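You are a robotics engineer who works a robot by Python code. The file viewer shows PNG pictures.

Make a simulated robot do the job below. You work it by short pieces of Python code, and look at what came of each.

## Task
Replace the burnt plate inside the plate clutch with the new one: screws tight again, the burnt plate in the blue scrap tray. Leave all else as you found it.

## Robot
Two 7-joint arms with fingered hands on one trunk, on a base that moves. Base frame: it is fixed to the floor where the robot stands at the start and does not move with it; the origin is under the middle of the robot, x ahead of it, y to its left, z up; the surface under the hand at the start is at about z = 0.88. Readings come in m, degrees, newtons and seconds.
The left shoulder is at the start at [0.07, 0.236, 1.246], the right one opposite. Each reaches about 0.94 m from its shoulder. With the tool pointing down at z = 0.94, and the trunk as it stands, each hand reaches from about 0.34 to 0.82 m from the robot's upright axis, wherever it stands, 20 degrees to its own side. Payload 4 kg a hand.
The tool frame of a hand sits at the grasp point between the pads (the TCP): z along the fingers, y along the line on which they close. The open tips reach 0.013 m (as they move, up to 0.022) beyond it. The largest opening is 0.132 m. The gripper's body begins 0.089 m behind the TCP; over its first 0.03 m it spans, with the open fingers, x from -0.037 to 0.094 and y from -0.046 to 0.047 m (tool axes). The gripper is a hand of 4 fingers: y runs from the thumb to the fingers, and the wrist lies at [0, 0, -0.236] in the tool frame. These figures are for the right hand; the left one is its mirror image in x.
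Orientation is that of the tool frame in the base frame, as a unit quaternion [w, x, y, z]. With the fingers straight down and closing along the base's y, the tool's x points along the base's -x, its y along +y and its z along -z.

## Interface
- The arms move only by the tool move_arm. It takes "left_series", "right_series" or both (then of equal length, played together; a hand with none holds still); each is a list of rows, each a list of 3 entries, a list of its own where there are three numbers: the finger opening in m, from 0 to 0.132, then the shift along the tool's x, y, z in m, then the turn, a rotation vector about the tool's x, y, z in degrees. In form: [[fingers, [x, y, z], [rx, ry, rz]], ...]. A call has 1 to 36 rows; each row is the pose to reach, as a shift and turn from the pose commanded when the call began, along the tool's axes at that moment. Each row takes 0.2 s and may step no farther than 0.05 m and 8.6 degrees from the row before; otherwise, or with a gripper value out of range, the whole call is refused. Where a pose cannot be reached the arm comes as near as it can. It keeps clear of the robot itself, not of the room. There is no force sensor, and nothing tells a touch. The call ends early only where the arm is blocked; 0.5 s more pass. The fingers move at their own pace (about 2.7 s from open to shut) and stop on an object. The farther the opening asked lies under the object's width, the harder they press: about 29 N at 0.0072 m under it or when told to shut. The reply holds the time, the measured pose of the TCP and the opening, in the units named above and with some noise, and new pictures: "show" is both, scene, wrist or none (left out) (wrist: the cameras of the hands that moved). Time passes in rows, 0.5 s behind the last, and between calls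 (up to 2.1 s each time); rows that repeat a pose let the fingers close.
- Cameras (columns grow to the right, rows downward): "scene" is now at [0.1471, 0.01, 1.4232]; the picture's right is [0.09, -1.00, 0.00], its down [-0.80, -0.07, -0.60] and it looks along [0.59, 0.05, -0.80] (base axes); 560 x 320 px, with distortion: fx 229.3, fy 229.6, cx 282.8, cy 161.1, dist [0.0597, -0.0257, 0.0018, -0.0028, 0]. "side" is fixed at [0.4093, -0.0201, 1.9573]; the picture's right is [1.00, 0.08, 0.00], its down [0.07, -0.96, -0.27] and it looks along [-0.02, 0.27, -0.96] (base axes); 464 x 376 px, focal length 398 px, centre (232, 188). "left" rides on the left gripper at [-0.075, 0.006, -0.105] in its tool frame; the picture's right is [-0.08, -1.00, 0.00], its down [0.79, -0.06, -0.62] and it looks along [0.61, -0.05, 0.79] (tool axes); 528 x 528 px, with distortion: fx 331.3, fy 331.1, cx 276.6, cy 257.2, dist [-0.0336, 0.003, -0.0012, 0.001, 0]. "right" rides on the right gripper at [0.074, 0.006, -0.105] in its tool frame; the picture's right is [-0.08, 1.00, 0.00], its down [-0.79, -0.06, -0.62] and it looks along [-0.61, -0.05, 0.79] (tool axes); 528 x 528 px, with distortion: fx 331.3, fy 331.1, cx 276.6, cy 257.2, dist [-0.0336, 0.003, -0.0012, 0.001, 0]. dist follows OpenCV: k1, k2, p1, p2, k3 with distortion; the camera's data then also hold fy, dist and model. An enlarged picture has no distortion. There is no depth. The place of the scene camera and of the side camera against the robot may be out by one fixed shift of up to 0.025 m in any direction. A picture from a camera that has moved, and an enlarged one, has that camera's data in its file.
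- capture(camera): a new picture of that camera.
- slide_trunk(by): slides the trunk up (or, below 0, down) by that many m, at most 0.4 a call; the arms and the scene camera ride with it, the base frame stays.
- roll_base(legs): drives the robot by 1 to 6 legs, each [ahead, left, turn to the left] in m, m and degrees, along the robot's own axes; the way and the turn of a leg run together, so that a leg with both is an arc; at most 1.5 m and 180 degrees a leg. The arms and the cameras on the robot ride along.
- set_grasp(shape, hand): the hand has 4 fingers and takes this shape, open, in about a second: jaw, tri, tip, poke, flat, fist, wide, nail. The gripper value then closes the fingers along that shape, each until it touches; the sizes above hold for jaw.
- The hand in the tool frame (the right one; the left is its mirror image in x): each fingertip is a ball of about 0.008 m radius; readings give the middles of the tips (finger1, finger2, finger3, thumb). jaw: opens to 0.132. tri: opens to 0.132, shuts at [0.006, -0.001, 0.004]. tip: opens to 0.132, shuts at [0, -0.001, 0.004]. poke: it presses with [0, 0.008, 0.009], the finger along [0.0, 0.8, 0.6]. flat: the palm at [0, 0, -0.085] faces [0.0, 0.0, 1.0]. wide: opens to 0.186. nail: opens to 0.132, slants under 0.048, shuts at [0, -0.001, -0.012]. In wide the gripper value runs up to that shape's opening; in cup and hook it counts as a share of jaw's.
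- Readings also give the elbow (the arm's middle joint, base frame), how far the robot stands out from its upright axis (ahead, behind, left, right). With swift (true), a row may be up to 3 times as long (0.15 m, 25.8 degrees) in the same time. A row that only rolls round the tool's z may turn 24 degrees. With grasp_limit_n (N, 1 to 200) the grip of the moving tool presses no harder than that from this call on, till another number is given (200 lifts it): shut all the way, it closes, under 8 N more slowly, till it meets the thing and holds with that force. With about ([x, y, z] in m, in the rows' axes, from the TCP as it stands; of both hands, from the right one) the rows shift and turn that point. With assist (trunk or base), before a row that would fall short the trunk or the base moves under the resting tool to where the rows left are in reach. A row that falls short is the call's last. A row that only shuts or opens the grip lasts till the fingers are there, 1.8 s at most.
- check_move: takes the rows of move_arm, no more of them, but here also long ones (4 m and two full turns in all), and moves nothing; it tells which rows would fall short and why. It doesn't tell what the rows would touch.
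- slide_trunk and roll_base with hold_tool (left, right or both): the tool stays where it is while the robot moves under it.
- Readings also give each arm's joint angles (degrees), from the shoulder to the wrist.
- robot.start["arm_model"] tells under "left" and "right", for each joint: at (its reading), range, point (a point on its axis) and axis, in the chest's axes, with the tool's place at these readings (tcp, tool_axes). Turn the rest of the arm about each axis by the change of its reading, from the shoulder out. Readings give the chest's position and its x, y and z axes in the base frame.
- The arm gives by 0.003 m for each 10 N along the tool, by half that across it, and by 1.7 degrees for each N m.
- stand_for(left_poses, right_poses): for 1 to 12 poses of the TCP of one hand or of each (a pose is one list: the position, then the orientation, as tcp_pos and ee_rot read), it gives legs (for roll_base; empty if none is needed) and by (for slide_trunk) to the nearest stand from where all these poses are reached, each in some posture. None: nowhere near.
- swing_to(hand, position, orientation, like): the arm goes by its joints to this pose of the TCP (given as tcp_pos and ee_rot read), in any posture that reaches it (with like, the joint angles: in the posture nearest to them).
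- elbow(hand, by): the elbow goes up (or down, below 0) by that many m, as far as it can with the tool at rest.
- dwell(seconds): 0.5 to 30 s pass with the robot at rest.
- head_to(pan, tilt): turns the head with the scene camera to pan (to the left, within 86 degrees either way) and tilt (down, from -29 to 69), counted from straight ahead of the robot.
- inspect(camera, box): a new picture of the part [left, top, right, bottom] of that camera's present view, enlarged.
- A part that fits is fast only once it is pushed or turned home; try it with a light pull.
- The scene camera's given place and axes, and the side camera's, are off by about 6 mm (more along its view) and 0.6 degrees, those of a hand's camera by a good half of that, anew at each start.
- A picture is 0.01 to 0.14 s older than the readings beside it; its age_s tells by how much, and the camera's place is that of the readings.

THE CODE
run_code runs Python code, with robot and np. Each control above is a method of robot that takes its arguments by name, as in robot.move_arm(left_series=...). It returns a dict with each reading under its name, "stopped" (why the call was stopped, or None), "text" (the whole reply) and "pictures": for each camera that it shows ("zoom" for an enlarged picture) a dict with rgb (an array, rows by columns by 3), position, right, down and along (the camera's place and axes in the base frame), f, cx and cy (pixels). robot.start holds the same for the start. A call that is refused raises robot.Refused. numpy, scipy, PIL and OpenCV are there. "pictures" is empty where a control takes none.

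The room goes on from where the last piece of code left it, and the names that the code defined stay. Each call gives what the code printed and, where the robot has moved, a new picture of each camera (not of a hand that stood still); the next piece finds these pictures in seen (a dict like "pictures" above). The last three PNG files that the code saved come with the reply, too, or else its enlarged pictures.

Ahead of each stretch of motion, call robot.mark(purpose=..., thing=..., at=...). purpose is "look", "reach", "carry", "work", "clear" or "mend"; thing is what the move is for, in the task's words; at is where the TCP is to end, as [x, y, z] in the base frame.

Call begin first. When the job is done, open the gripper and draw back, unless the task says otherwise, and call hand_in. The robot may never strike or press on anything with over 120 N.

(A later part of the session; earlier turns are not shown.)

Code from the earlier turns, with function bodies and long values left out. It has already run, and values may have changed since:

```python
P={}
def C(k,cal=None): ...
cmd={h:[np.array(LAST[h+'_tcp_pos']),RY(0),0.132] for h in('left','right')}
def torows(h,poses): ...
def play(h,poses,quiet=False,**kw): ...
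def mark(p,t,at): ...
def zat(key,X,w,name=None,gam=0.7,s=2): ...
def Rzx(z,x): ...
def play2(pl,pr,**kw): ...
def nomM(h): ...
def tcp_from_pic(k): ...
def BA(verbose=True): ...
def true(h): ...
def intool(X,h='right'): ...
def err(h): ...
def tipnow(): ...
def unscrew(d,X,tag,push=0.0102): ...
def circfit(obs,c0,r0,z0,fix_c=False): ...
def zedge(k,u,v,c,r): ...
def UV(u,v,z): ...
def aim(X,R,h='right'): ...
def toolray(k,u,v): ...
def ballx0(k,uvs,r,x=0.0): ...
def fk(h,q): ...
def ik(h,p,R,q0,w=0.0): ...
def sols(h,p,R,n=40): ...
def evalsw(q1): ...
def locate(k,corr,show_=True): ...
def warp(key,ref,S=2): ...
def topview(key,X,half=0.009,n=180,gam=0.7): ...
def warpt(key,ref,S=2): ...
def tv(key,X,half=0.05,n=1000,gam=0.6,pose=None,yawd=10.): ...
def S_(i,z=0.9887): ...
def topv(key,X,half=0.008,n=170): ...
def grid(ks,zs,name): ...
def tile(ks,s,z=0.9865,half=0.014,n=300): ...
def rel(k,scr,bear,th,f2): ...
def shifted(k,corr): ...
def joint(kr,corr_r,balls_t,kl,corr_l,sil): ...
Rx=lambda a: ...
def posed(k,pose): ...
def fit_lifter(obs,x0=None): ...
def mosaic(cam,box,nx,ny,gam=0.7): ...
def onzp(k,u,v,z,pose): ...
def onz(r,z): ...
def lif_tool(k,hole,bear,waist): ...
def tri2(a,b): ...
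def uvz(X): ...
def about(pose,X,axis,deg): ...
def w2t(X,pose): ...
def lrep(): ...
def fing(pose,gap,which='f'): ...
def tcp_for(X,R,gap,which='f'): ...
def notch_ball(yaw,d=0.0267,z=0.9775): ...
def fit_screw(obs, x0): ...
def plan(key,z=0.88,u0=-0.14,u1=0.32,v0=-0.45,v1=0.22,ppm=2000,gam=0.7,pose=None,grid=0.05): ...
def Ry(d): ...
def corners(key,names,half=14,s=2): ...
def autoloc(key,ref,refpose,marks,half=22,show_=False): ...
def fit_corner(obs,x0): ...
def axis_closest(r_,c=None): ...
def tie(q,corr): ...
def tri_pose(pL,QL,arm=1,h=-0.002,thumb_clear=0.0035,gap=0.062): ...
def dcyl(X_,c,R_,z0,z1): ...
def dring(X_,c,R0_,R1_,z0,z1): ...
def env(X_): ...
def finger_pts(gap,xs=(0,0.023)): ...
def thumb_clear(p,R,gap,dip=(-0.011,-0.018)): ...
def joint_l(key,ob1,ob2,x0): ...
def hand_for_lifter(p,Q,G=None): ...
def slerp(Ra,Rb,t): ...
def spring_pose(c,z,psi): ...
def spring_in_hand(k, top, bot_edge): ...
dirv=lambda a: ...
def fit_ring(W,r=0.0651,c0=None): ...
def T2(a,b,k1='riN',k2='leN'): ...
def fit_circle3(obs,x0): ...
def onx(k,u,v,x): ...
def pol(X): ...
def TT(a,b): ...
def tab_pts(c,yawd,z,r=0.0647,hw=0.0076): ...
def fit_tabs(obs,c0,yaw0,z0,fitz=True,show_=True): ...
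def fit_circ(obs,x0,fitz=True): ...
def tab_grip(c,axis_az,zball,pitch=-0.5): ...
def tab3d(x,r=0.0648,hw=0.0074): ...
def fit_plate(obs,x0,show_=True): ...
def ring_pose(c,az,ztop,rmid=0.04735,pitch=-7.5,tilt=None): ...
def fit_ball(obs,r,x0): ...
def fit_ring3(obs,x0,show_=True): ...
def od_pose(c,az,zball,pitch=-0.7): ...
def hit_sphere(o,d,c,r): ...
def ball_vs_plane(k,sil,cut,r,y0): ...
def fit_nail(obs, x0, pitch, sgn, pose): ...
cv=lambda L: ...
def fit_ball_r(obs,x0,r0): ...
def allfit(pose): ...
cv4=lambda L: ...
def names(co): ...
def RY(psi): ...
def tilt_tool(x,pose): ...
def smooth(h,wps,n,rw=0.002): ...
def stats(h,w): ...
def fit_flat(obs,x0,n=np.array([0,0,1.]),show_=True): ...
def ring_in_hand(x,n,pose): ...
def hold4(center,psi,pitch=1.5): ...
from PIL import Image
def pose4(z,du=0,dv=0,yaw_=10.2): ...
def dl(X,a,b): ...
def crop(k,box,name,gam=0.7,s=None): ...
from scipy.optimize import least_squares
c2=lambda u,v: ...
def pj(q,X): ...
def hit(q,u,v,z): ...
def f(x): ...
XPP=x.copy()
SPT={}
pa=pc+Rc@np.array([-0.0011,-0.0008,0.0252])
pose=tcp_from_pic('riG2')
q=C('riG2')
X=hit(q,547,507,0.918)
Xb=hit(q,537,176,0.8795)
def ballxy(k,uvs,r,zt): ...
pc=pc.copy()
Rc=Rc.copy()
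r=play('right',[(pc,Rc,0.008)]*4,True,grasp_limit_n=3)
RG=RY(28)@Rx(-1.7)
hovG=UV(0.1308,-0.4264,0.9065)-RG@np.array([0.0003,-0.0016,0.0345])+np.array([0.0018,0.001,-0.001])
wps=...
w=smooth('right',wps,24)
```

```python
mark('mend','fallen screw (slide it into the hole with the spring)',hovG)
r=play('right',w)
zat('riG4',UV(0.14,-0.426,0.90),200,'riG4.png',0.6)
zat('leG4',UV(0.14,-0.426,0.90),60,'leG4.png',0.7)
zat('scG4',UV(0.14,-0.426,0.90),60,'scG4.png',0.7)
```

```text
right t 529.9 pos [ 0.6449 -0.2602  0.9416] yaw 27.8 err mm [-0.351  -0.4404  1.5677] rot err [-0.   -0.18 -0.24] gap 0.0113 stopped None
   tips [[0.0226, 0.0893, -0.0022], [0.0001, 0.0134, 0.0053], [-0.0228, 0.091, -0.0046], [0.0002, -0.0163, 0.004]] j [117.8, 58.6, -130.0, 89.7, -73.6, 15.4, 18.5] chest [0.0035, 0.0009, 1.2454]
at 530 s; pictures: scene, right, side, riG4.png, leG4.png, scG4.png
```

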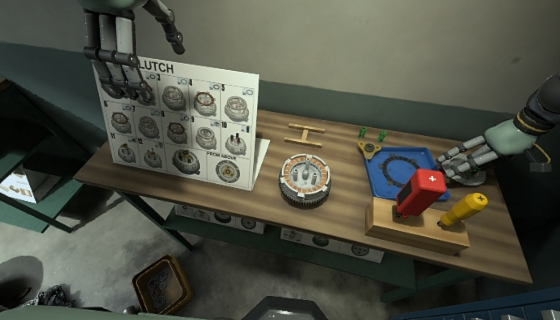

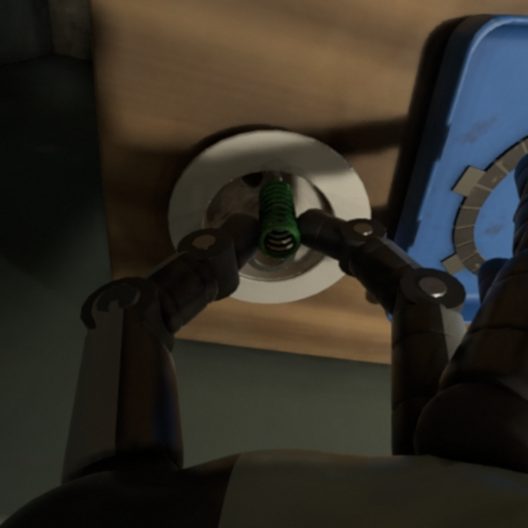

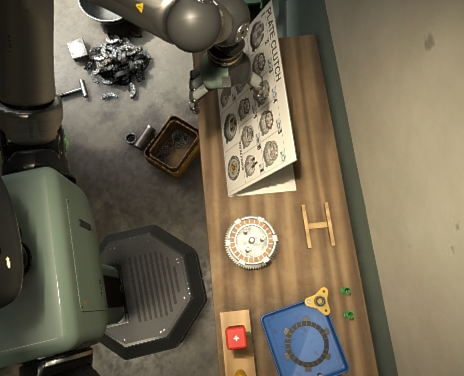

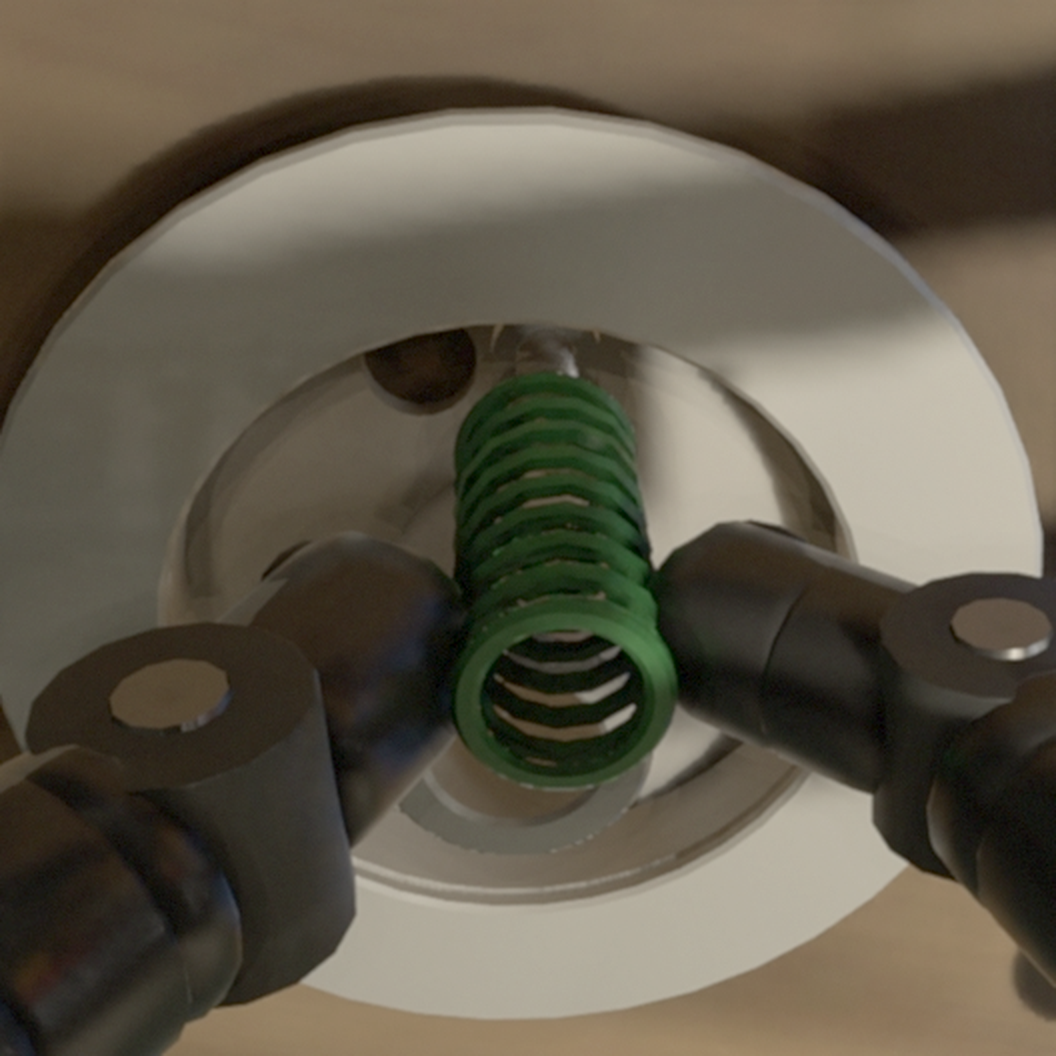

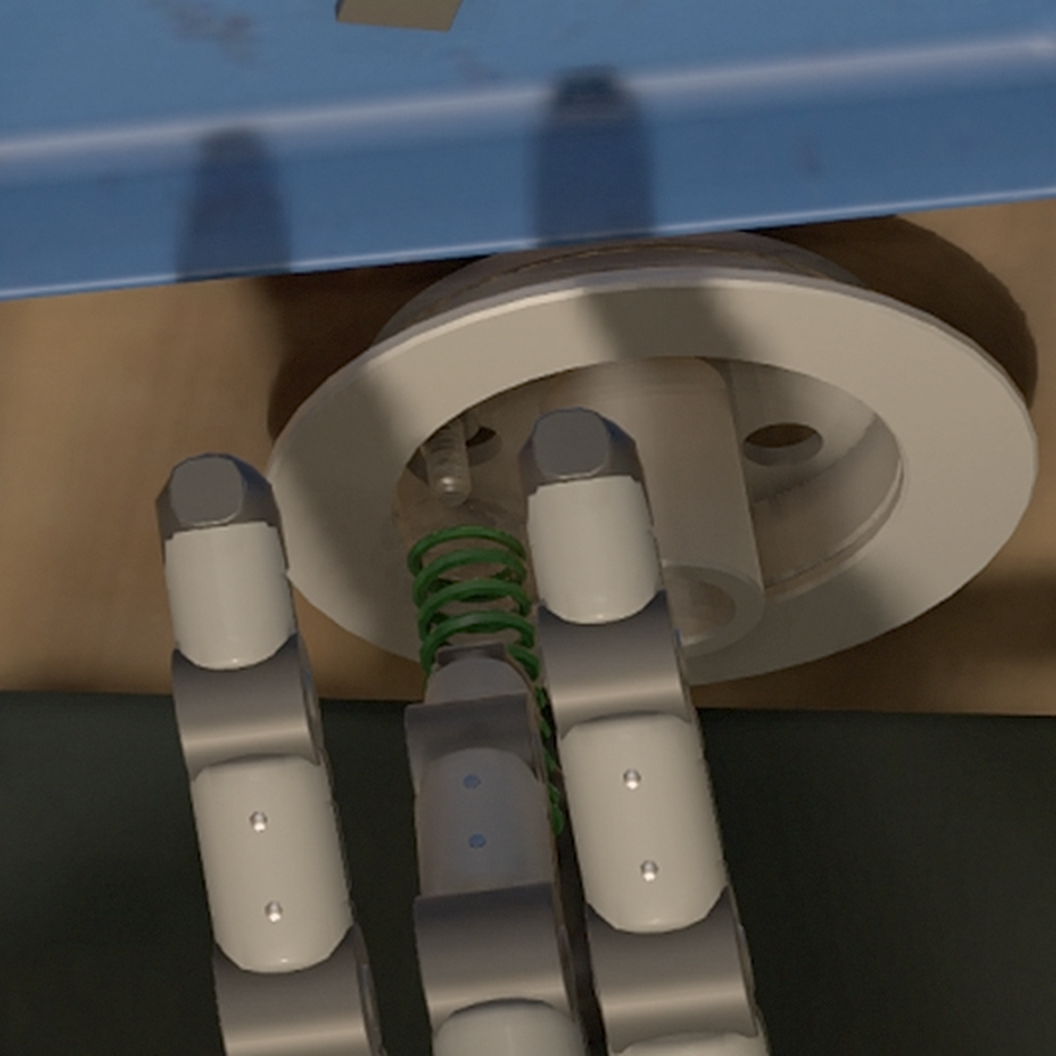

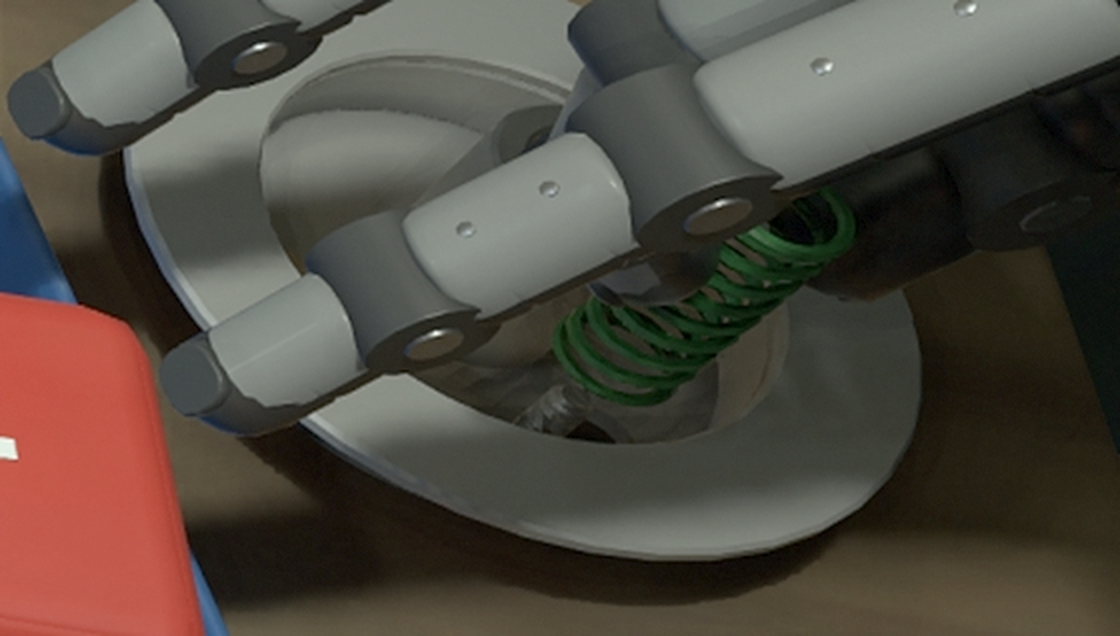

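```python
def circ(q,uvs,z,R=None):
    Xs=np.array([hit(q,u,v,z) for u,v in uvs])
    f=lambda x:(np.linalg.norm(Xs[:,:2]-x[:2],axis=1)-(x[2] if R is None else R))*1000
    s=least_squares(f,[*Xs[:,:2].mean(0),0.03],x_scale=1e-3); return np.array([s.x[0],s.x[1],z]),s.x[2],s.fun.round(1)
q=C('riG4'); pose=tcp_from_pic('riG4')
rim=[(160,600),(185,505),(250,420),(340,360),(450,327),(560,325),(660,350),(760,405),(830,490),(857,560),(800,785),(700,865),(530,908),(360,868)]
for z in [0.896,0.8978,0.8995]:
    c,R_,res=circ(q,rim,z); print(z,uvz(c).round(1),round(R_*1000,2),res)
c,R_,_=circ(q,rim,0.8978)
h2,rh,res=circ(q,[(364,358),(380,392),(428,414),(462,398),(477,360)],0.8825); print('hole2',uvz(h2).round(1),rh,res,np.linalg.norm((h2-c)[:2]))
def tray(k,u,v):
    q=C(k); pose=tcp_from_pic(k); d=q['along']+q['right']*((u/2-0.25-q['cx'])/q['f'])+q['down']*((v/2-0.25-q['cy'])/q['f'])
    return w2t(q['position'],pose), pose[1].T@d
def tzt(k,u,v,zt):
    o,d=tray(k,u,v); return o+d*(zt-o[2])/d[2]
for k,top,bot in [('riG2',(547,507),(537,176)),('riG3',(554,508),(539,179)),('riG4',(565,700),(543,373))]:
    print(k,(tzt(k,*top,-0.0035)*1000).round(1),(tzt(k,*bot,0.0342)*1000).round(1))
sb=pose[0]+pose[1]@(tzt('riG4',543,373,0.0342)-[0.0084,0,0]); st=pose[0]+pose[1]@tzt('riG4',565,700,-0.0035)
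print('spring bottom',uvz(sb).round(1),'top',uvz(st).round(1),'screw',uvz(c+np.array([XPP[7]-XPP[0],XPP[8]-XPP[1],0])).round(1), 'E',pose[0]-cmd['right'][0])
ql=C('leG4'); print('left: screw top',uvz(hit(ql,450,492,0.8973)).round(1),'spring bottom',uvz(hit(ql,467,559,sb[2]+0.001)).round(1))
```

```text
0.896 [ 156.3 -423.6  896. ] 36.07 [ 0.6  0.4  0.1 -0.1 -0.2 -0.2 -0.3  0.  -0.1 -0.   0.3  0.4  0.2 -1.2]
0.8978 [ 155.1 -423.9  897.8] 35.64 [ 0.6  0.4  0.1 -0.1 -0.2 -0.2 -0.3  0.  -0.1 -0.   0.3  0.4  0.2 -1.2]
0.8995 [ 154.  -424.2  899.5] 35.24 [ 0.5  0.4  0.1 -0.1 -0.2 -0.2 -0.3  0.  -0.1 -0.   0.3  0.4  0.2 -1.2]
hole2 [ 133.1 -438.6  882.5] 0.005666310688585554 [ 0.1 -0.2  0.1 -0.  -0. ] 0.026446760387713333
riG2 [ 0.  -0.4 -3.5] [ 8.6 -0.6 34.2]
riG3 [ 0.1  0.1 -3.5] [ 8.5 -0.5 34.2]
riG4 [-0.   0.1 -3.5] [ 8.3 -1.1 34.2]
spring bottom [ 129.2 -426.6  905.9] top [ 129.1 -426.4  943.6] screw [ 127.6 -426.9  897.8] E [-0.0035 -0.002   0.0001]
left: screw top [ 128.9 -422.5  897.3] spring bottom [ 130.2 -423.2  906.9]
at 530 s; pictures: none, as the robot has not moved
```

```python
pc,Rc,g=cmd['right']; pc=pc.copy(); Rc=Rc.copy()
CP=c.copy(); SB0=sb.copy(); PC0=pc.copy()
def gpos(az,R_,z): 
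    X=CP+R_*dirv(az+10); X[2]=z; return PC0+(X-SB0)
pa=gpos(-174,0.0261,0.8875)
mark('mend','fallen screw (slide it into the hole with the spring)',gpos(-139,0.0266,0.8875))
w=smooth('right',[(pa,Rc,0.008)],7)
w+=[(gpos(a,0.0263,0.8875),Rc,0.008) for a in [-173,-170,-166,-162,-158,-155,-153]]
r=play('right',w)
zat('riG5',UV(0.14,-0.426,0.90),200,'riG5.png',0.6)
zat('leG5',UV(0.14,-0.426,0.90),60,'leG5.png',0.7)
zat('scG5',UV(0.14,-0.426,0.90),60,'scG5.png',0.7)
```

```text
right t 533.0 pos [ 0.6466 -0.2691  0.9227] yaw 27.8 err mm [-2.6672 -0.7148  1.0613] rot err [-0.   -0.18 -0.24] gap 0.013 stopped None
   tips [[0.0226, 0.0893, -0.0022], [0.0006, 0.0149, 0.0052], [-0.0228, 0.091, -0.0046], [-0.0003, -0.0149, 0.0038]] j [115.4, 59.0, -130.2, 88.2, -71.7, 14.6, 17.2] chest [0.0035, 0.0008, 1.2454]
at 533 s; pictures: scene, right, side, riG5.png, leG5.png, scG5.png
```

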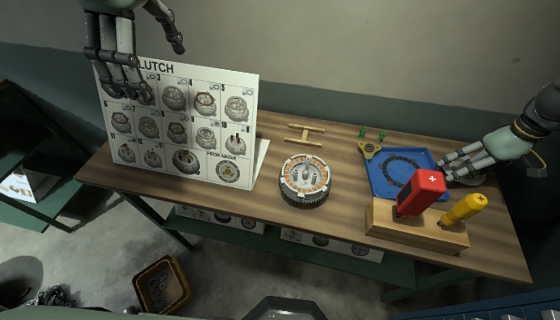

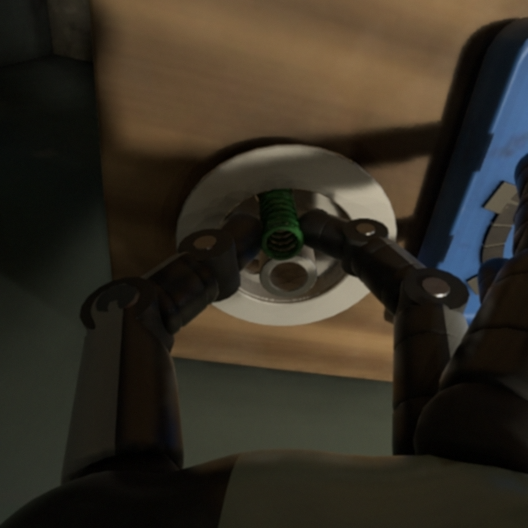

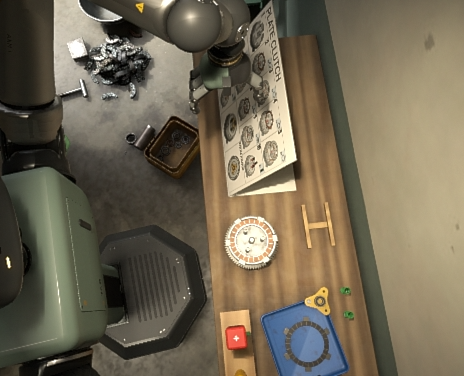

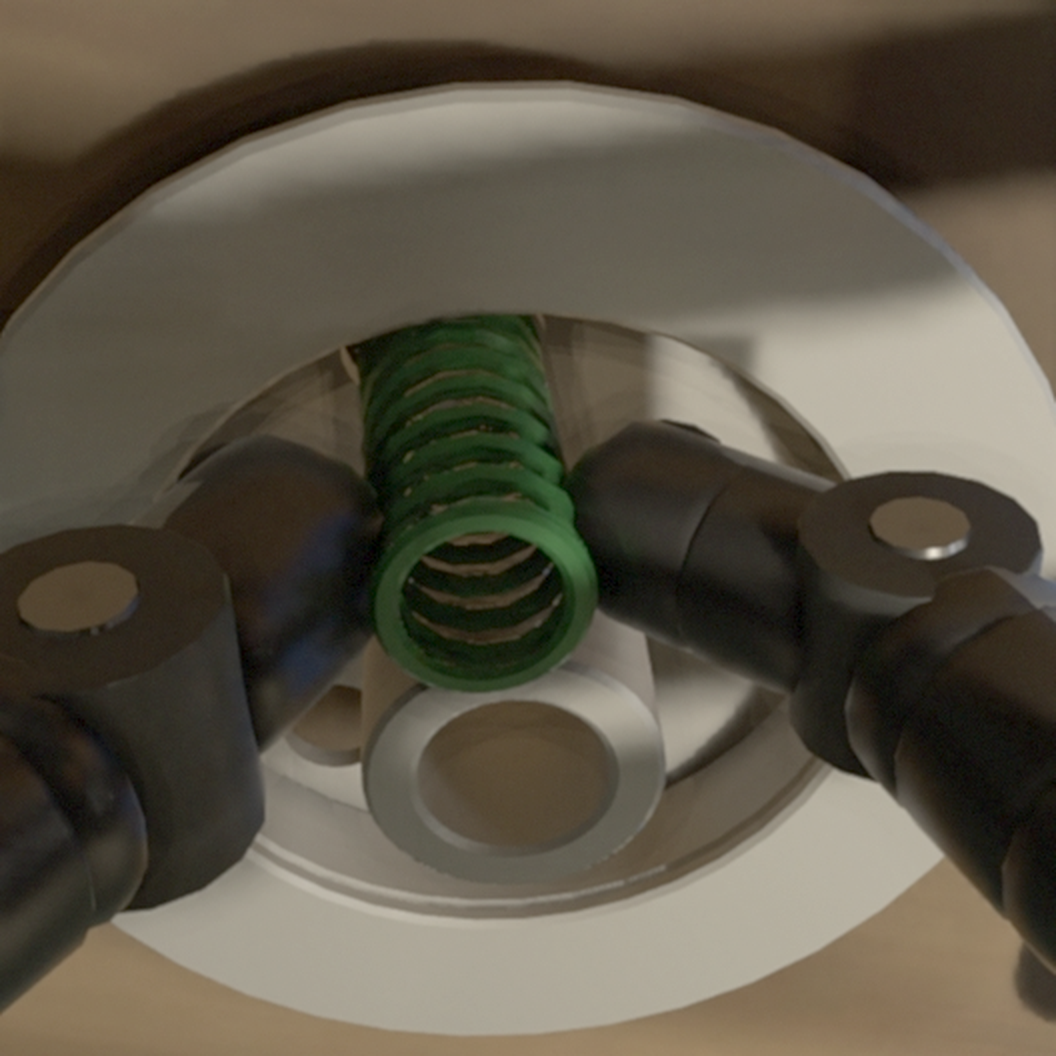

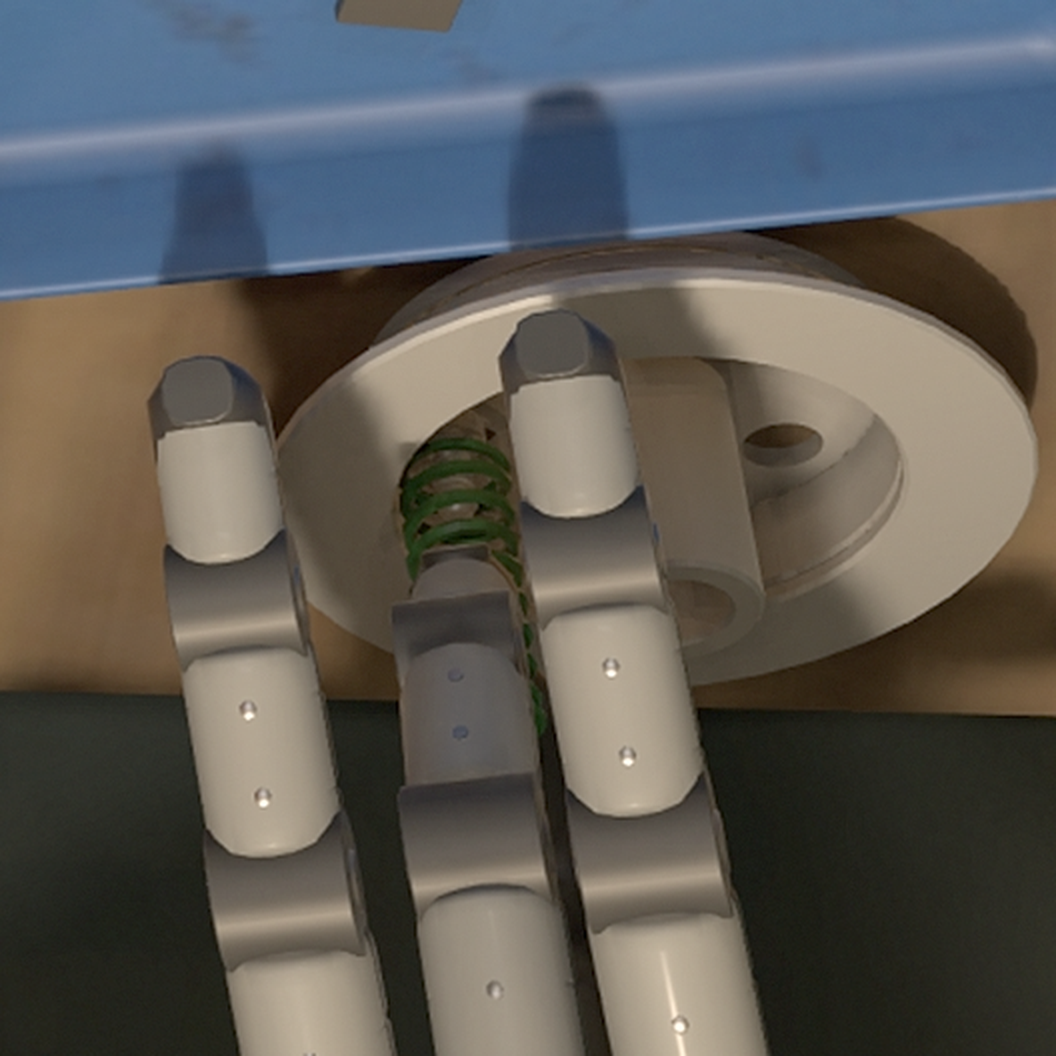

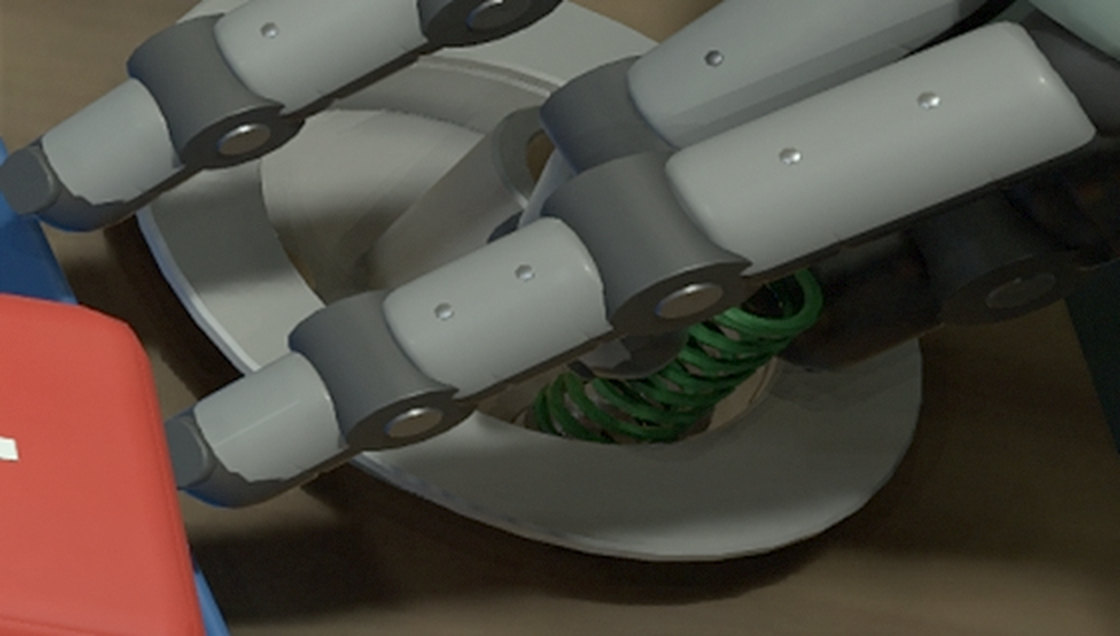

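```python
q=C('riG5'); pose=tcp_from_pic('riG5')
rim=[(180,480),(240,408),(340,350),(430,320),(545,314),(650,333),(750,385),(847,478),(830,775),(760,840),(660,897),(530,925),(400,915),(300,885)]
c5,R_,res=circ(q,rim,0.8978); print(uvz(c5).round(1),R_,res)
def fit_cyl(k,edges,top,r=0.0084,zt=-0.0035,zb=0.0342):
    T0=tzt(k,*top,zt)
    def f(x):
        B=np.array([x[0],x[1],zb]); a=(B-T0)/np.linalg.norm(B-T0); out=[]
        for u,v in edges:
            o,d=tray(k,u,v); n=np.cross(a,d); n/=np.linalg.norm(n); out.append((abs((o-T0)@n)-x[2])*1000)
        out.append((x[0]-T0[0])*100)
        return out
    s=least_squares(f,[0,-0.001,r],x_scale=1e-3); return T0,np.array([s.x[0],s.x[1],zb]),s.x[2],np.round(s.fun,2)
T0,B0,r_,res=fit_cyl('riG5',[(357,380),(363,440),(374,600),(546,360),(555,420),(597,590)],(485,598)); print(T0*1000,B0*1000,r_,res)
sb=pose[0]+pose[1]@B0; d=sb-c5; print('foot',uvz(sb).round(1),'R',np.hypot(*d[:2]),'az',np.degrees(np.arctan2(d[1],d[0]))-10)
zat('leG5b',UV(0.132,-0.432,0.892),24,'leG5b.png',0.6)
zat('riG5b',UV(0.132,-0.432,0.895),90,'riG5b.png',0.5)
```

```text
[ 156.2 -423.6  897.8] 0.03582870428496099 [-0.4  0.2  0.1  0.3  0.2  0.1 -0.4 -0.2  0.2 -0.1  0.2  0.  -0.3  0.2]
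[-0.0292  1.2136 -3.5   ] [ 1.3945 -1.7226 34.2   ] 0.008089146661727357 [ 0.11 -0.05 -0.02  0.22 -0.2  -0.05  0.14]
foot [ 130.1 -435.5  887.6] R 0.028632933051667364 az -155.55949341996694
at 533 s; pictures: leG5b.png, riG5b.png
```

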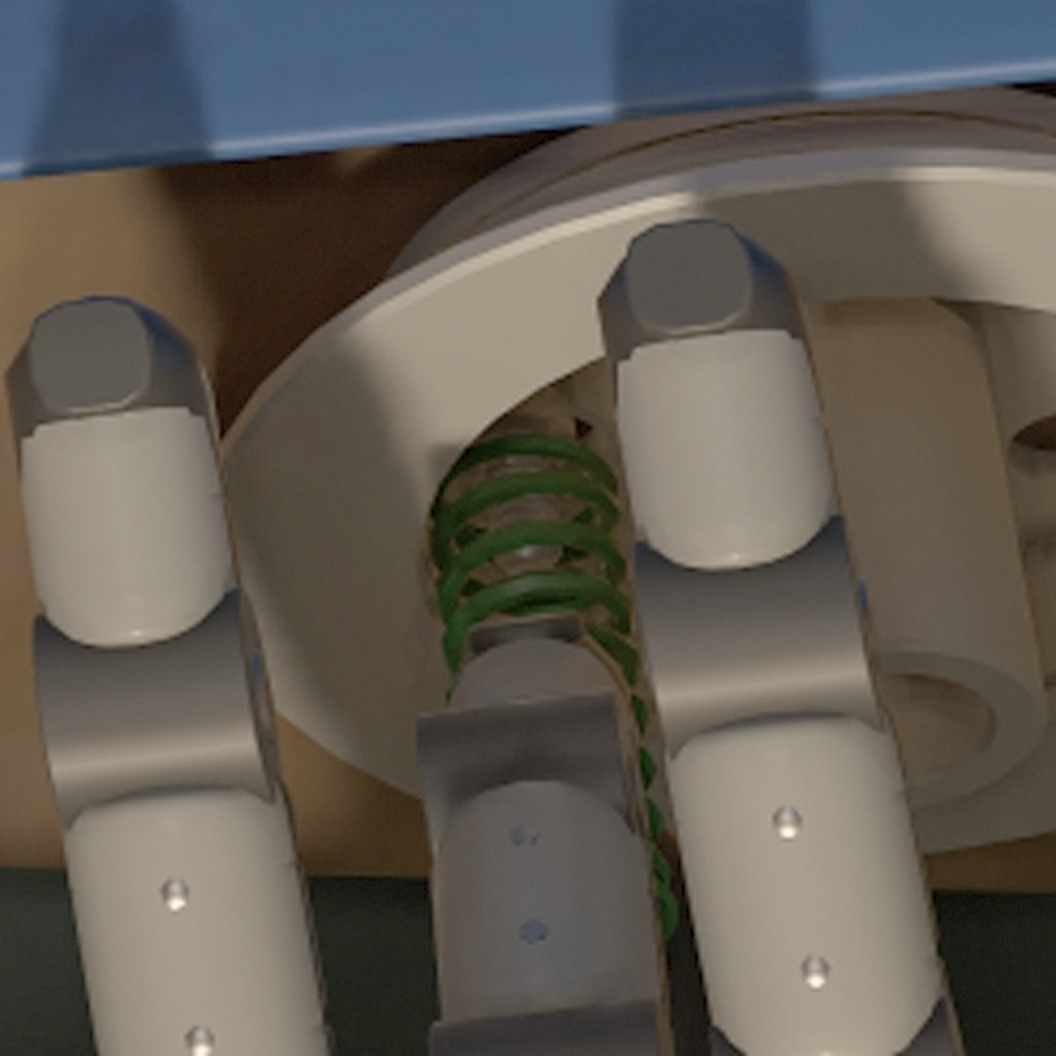

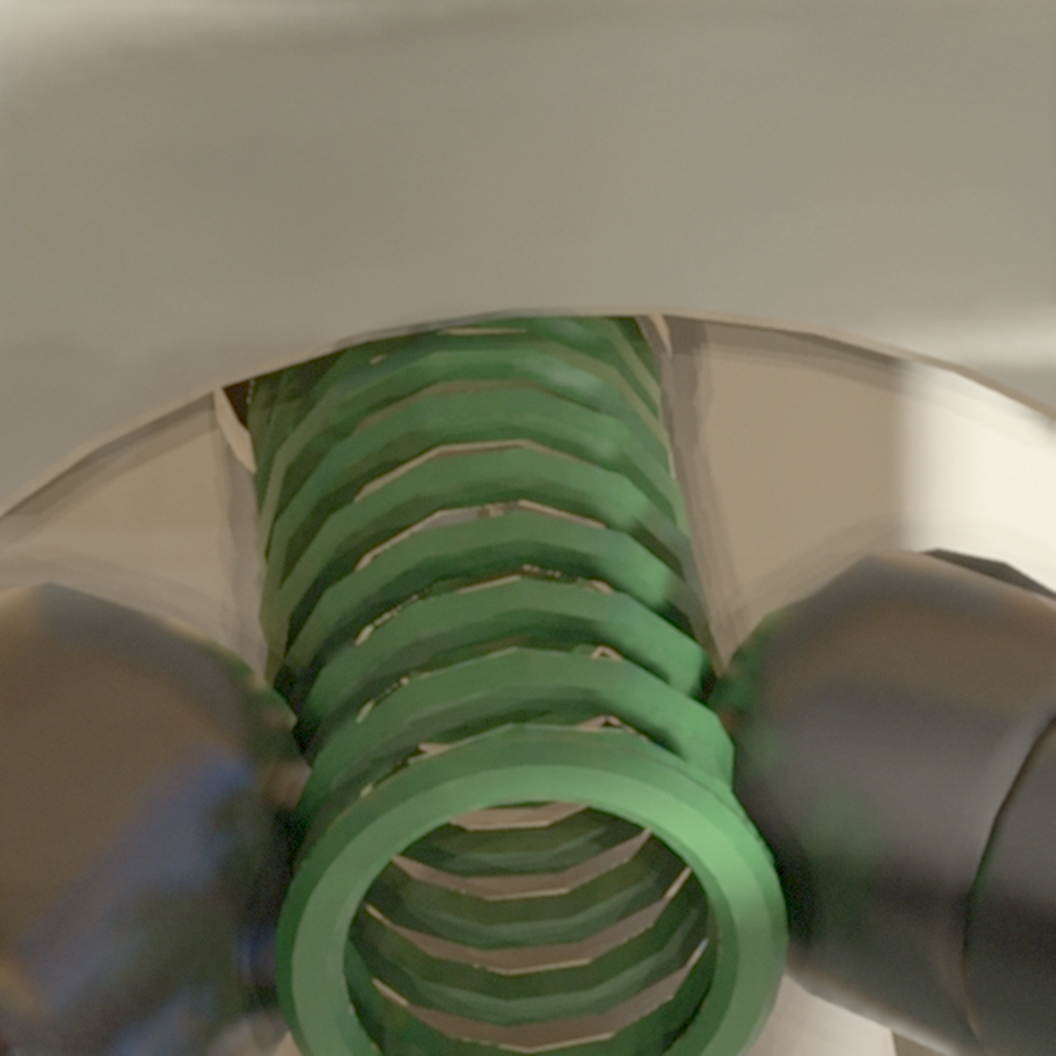

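```python
w=[(gpos(a,rr,0.8875),Rc,0.008) for a,rr in [(-151.5,0.026),(-149,0.0257),(-146.5,0.0256),(-144,0.0256),(-142,0.0256),(-140,0.0256),(-138.7,0.0256),(-138,0.0256)]]
r=play('right',w)
zat('riG6',UV(0.14,-0.426,0.90),200,'riG6.png',0.6)
zat('leG6',UV(0.132,-0.432,0.892),24,'leG6.png',0.6)
zat('scG6',UV(0.14,-0.426,0.90),40,'scG6.png',0.6)
```

```text
right t 534.8 pos [ 0.653  -0.2726  0.9226] yaw 27.8 err mm [-1.5104  0.1305  0.9613] rot err [-0.   -0.18 -0.24] gap 0.0137 stopped None
   tips [[0.0226, 0.0893, -0.0022], [-0.0003, 0.0136, 0.0047], [-0.0228, 0.091, -0.0046], [-0.0003, -0.0149, 0.0038]] j [115.0, 58.6, -130.3, 86.4, -71.6, 15.2, 15.9] chest [0.0035, 0.0008, 1.2454]
at 535 s; pictures: scene, right, side, riG6.png, leG6.png, scG6.png
```

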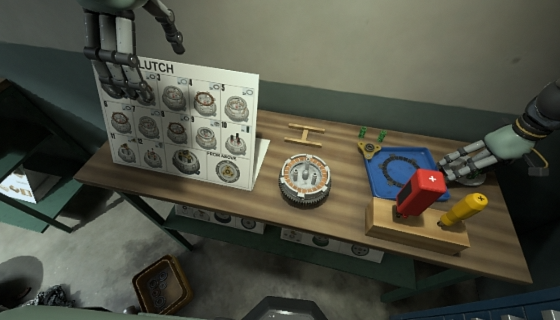

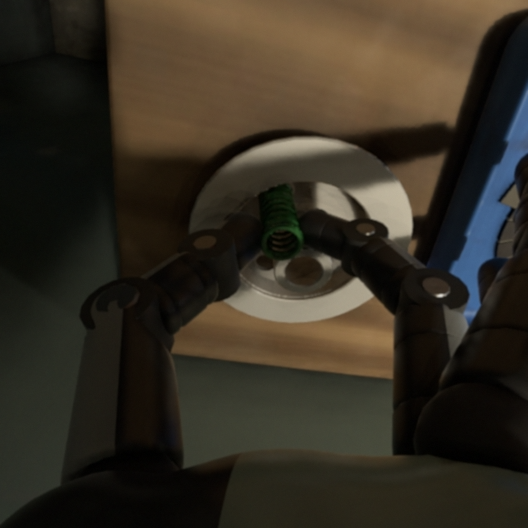

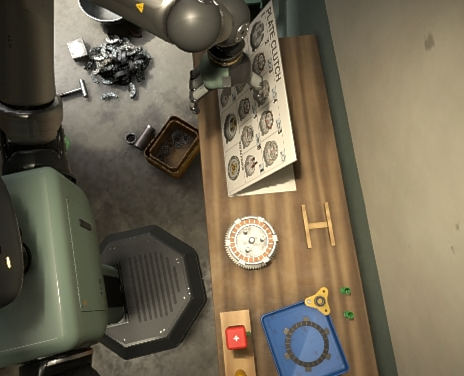

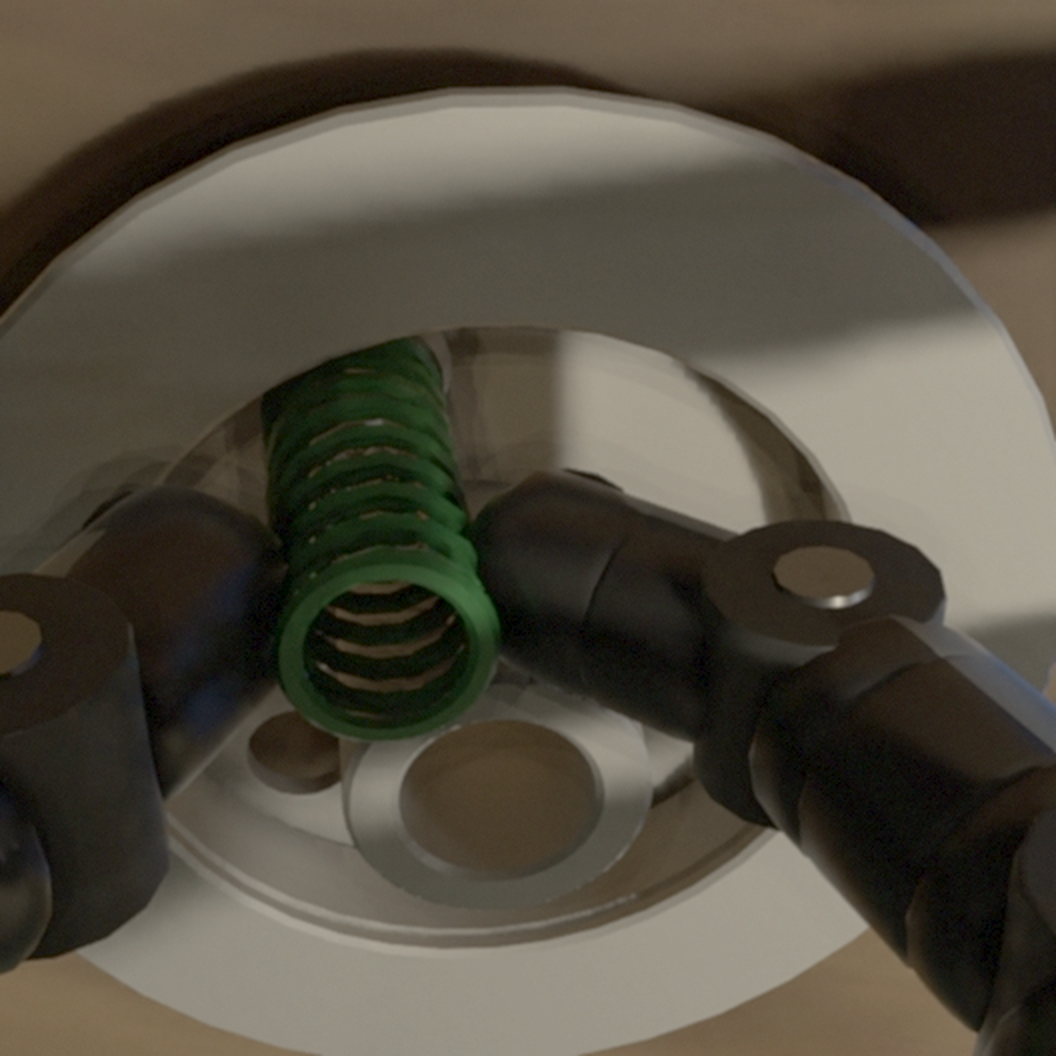

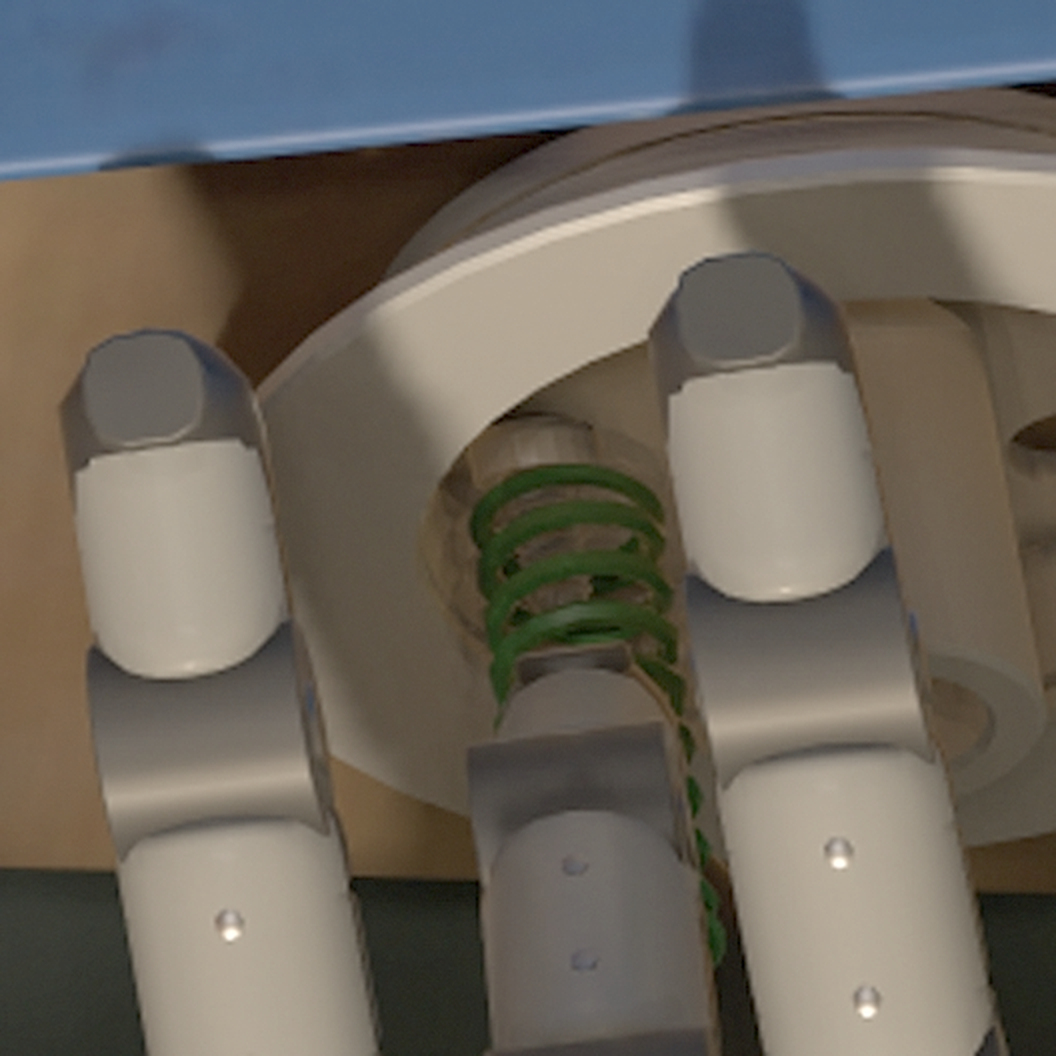

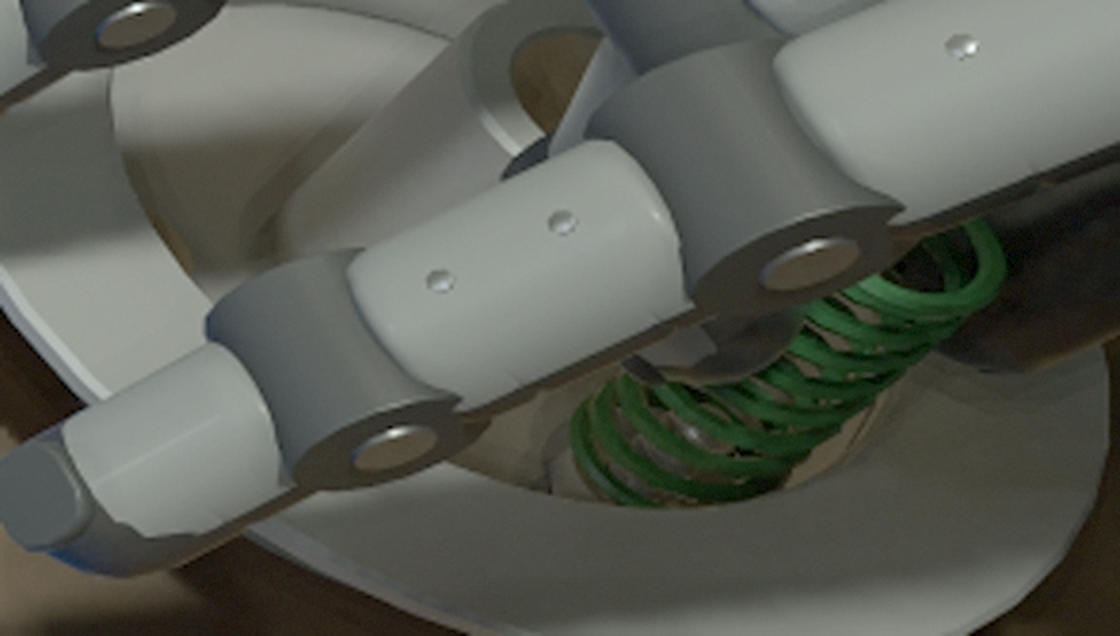

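```python
from PIL import ImageDraw
cX=np.array([XPP[0],XPP[1],0]); hA=cX+0.0269*dirv(XPP[6])+[0,0,XPP[2]]; h2X=cX+0.0269*dirv(XPP[6]-120)+[0,0,XPP[2]]
q4=C('leG4'); off=np.array([783,444])-pj(q4,hA); print(off)
dist=(hA-q4['position'])@q4['along']; sh=-(off[0]*q4['right']+off[1]*q4['down'])/2/q4['f']*dist
def LQ(k):
    q=dict(C(k)); q['position']=q['position']+sh; return q
print(pj(LQ('leG4'),hA), pj(LQ('leG4'),h2X+0.0057*LQ('leG4')['right']))
def overlay(k,q,circles,box,name,gam=0.55,S=3):
    im=Image.fromarray((255*(P[k]['rgb']/255.)**gam).astype(np.uint8)).resize((P[k]['rgb'].shape[1]*2*S,P[k]['rgb'].shape[0]*2*S),Image.BICUBIC)
    d=ImageDraw.Draw(im)
    for c,R_,col in circles:
        for a in range(0,360,10):
            u,v=pj(q,c+R_*dirv(a))*S; d.ellipse((u-1.5,v-1.5,u+1.5,v+1.5),fill=col)
    im.crop([int(b*S) for b in box]).save(name)
overlay('leG6',LQ('leG6'),[(h2X,0.0057,'red'),(h2X+[0,0,0.0044],0.0055,'yellow'),(cX+[0,0,XPP[3]],0.0356,'cyan')],(400,370,720,690),'ov.png')
overlay('leG5b',LQ('leG5b'),[(h2X,0.0057,'red'),(h2X+[0,0,0.0044],0.0055,'yellow'),(cX+[0,0,XPP[3]],0.0356,'cyan')],(400,370,720,690),'ov5.png')
```

```text
[-0.055  -9.9039]
[783. 444.] [501.6016 446.0167]
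at 535 s; pictures: ov.png, ov5.png
```

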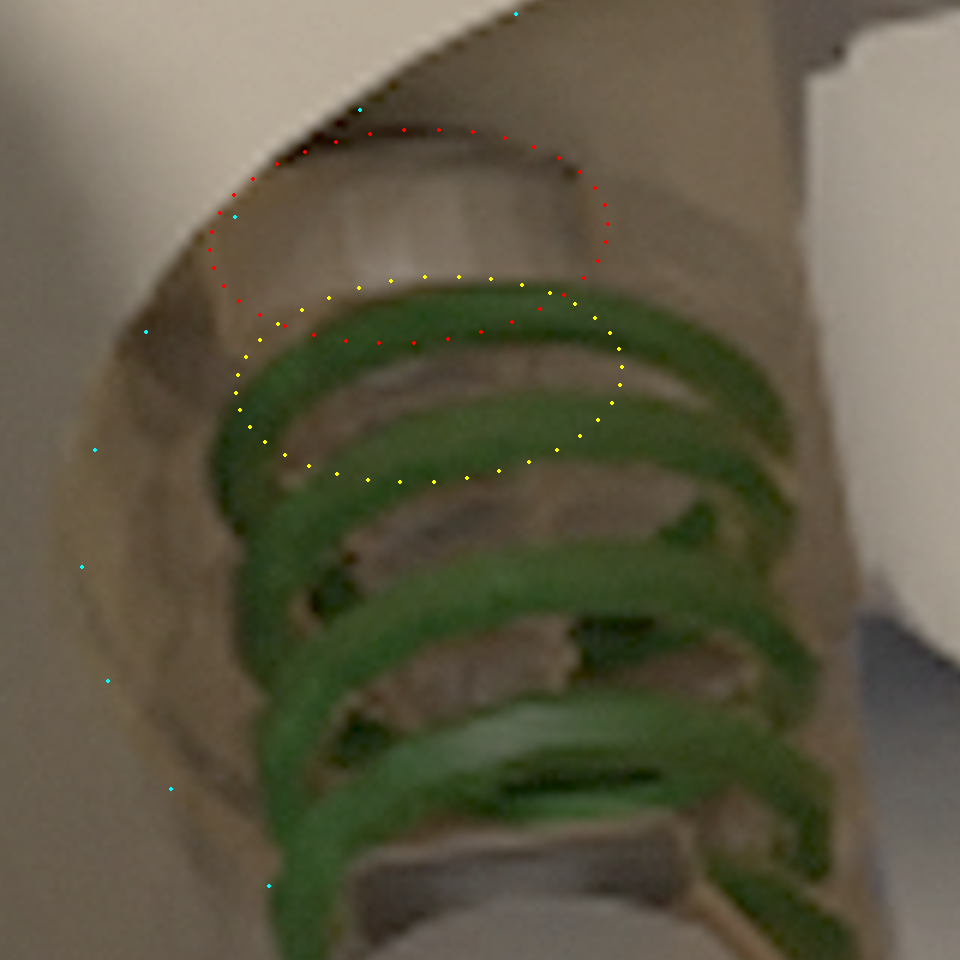

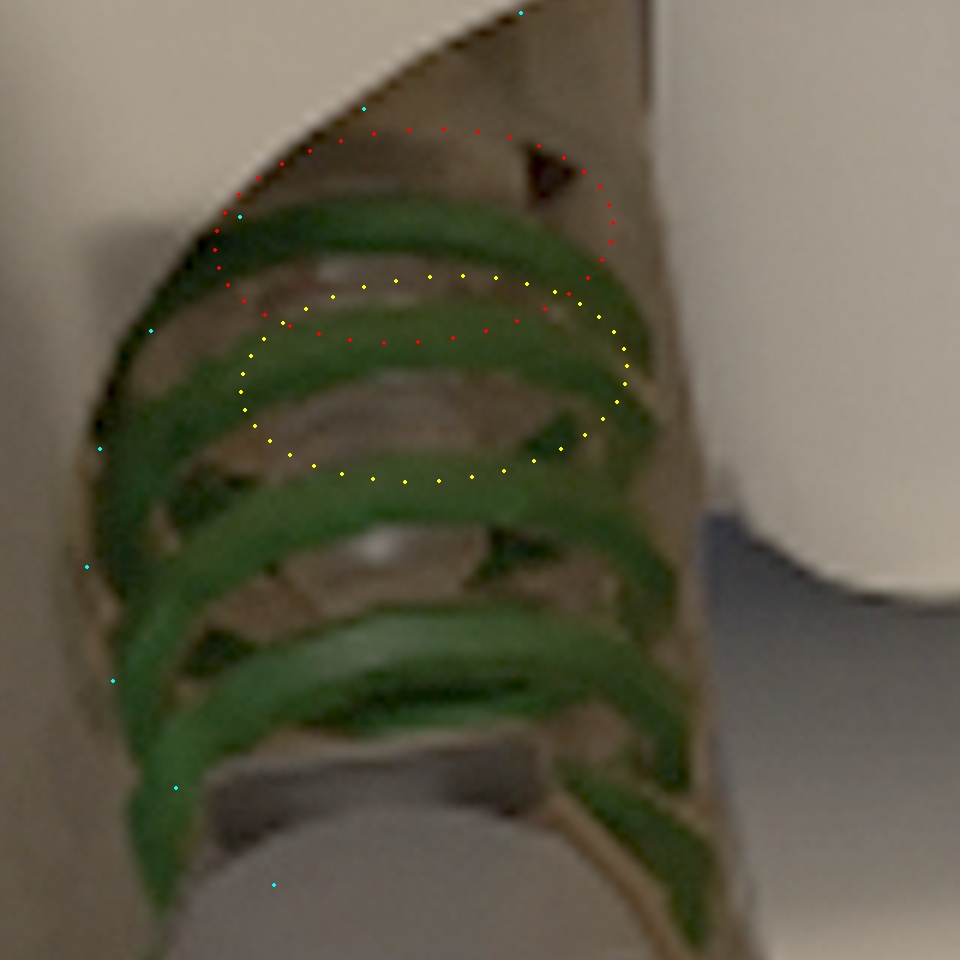

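```python
zat('riG6b',UV(0.134,-0.438,0.893),70,'riG6b.png',0.45)
zat('scG6b',UV(0.134,-0.438,0.893),16,'scG6b.png',0.45)
q=C('riG6'); pose=tcp_from_pic('riG6')
rim=[(165,472),(230,415),(330,362),(430,332),(520,325),(620,338),(720,375),(800,440),(845,510),(775,835),(680,897),(560,940),(450,950),(330,935),(230,895)]
c6,R_,res=circ(q,rim,0.8978); print(uvz(c6).round(1),R_,res)
h26=c6+0.0269*dirv(XPP[6]-120); h26[2]=0.8825
overlay('riG6b',C('riG6b'),[(h26,0.0057,'red'),(h26+[0,0,0.0044],0.0055,'yellow'),(h26+[0,0,0.0148],0.003,'cyan')],(200,200,900,900),'ov.png',0.45,2)
```

```text
[ 158.3 -424.6  897.8] 0.03663773267607006 [ 0.2 -0.1 -0.4 -0.2 -0.1 -0.   0.3  0.1 -0.   0.5 -0.2 -0.4 -0.5  0.   0.7]
at 535 s; pictures: riG6b.png, scG6b.png, ov.png
```

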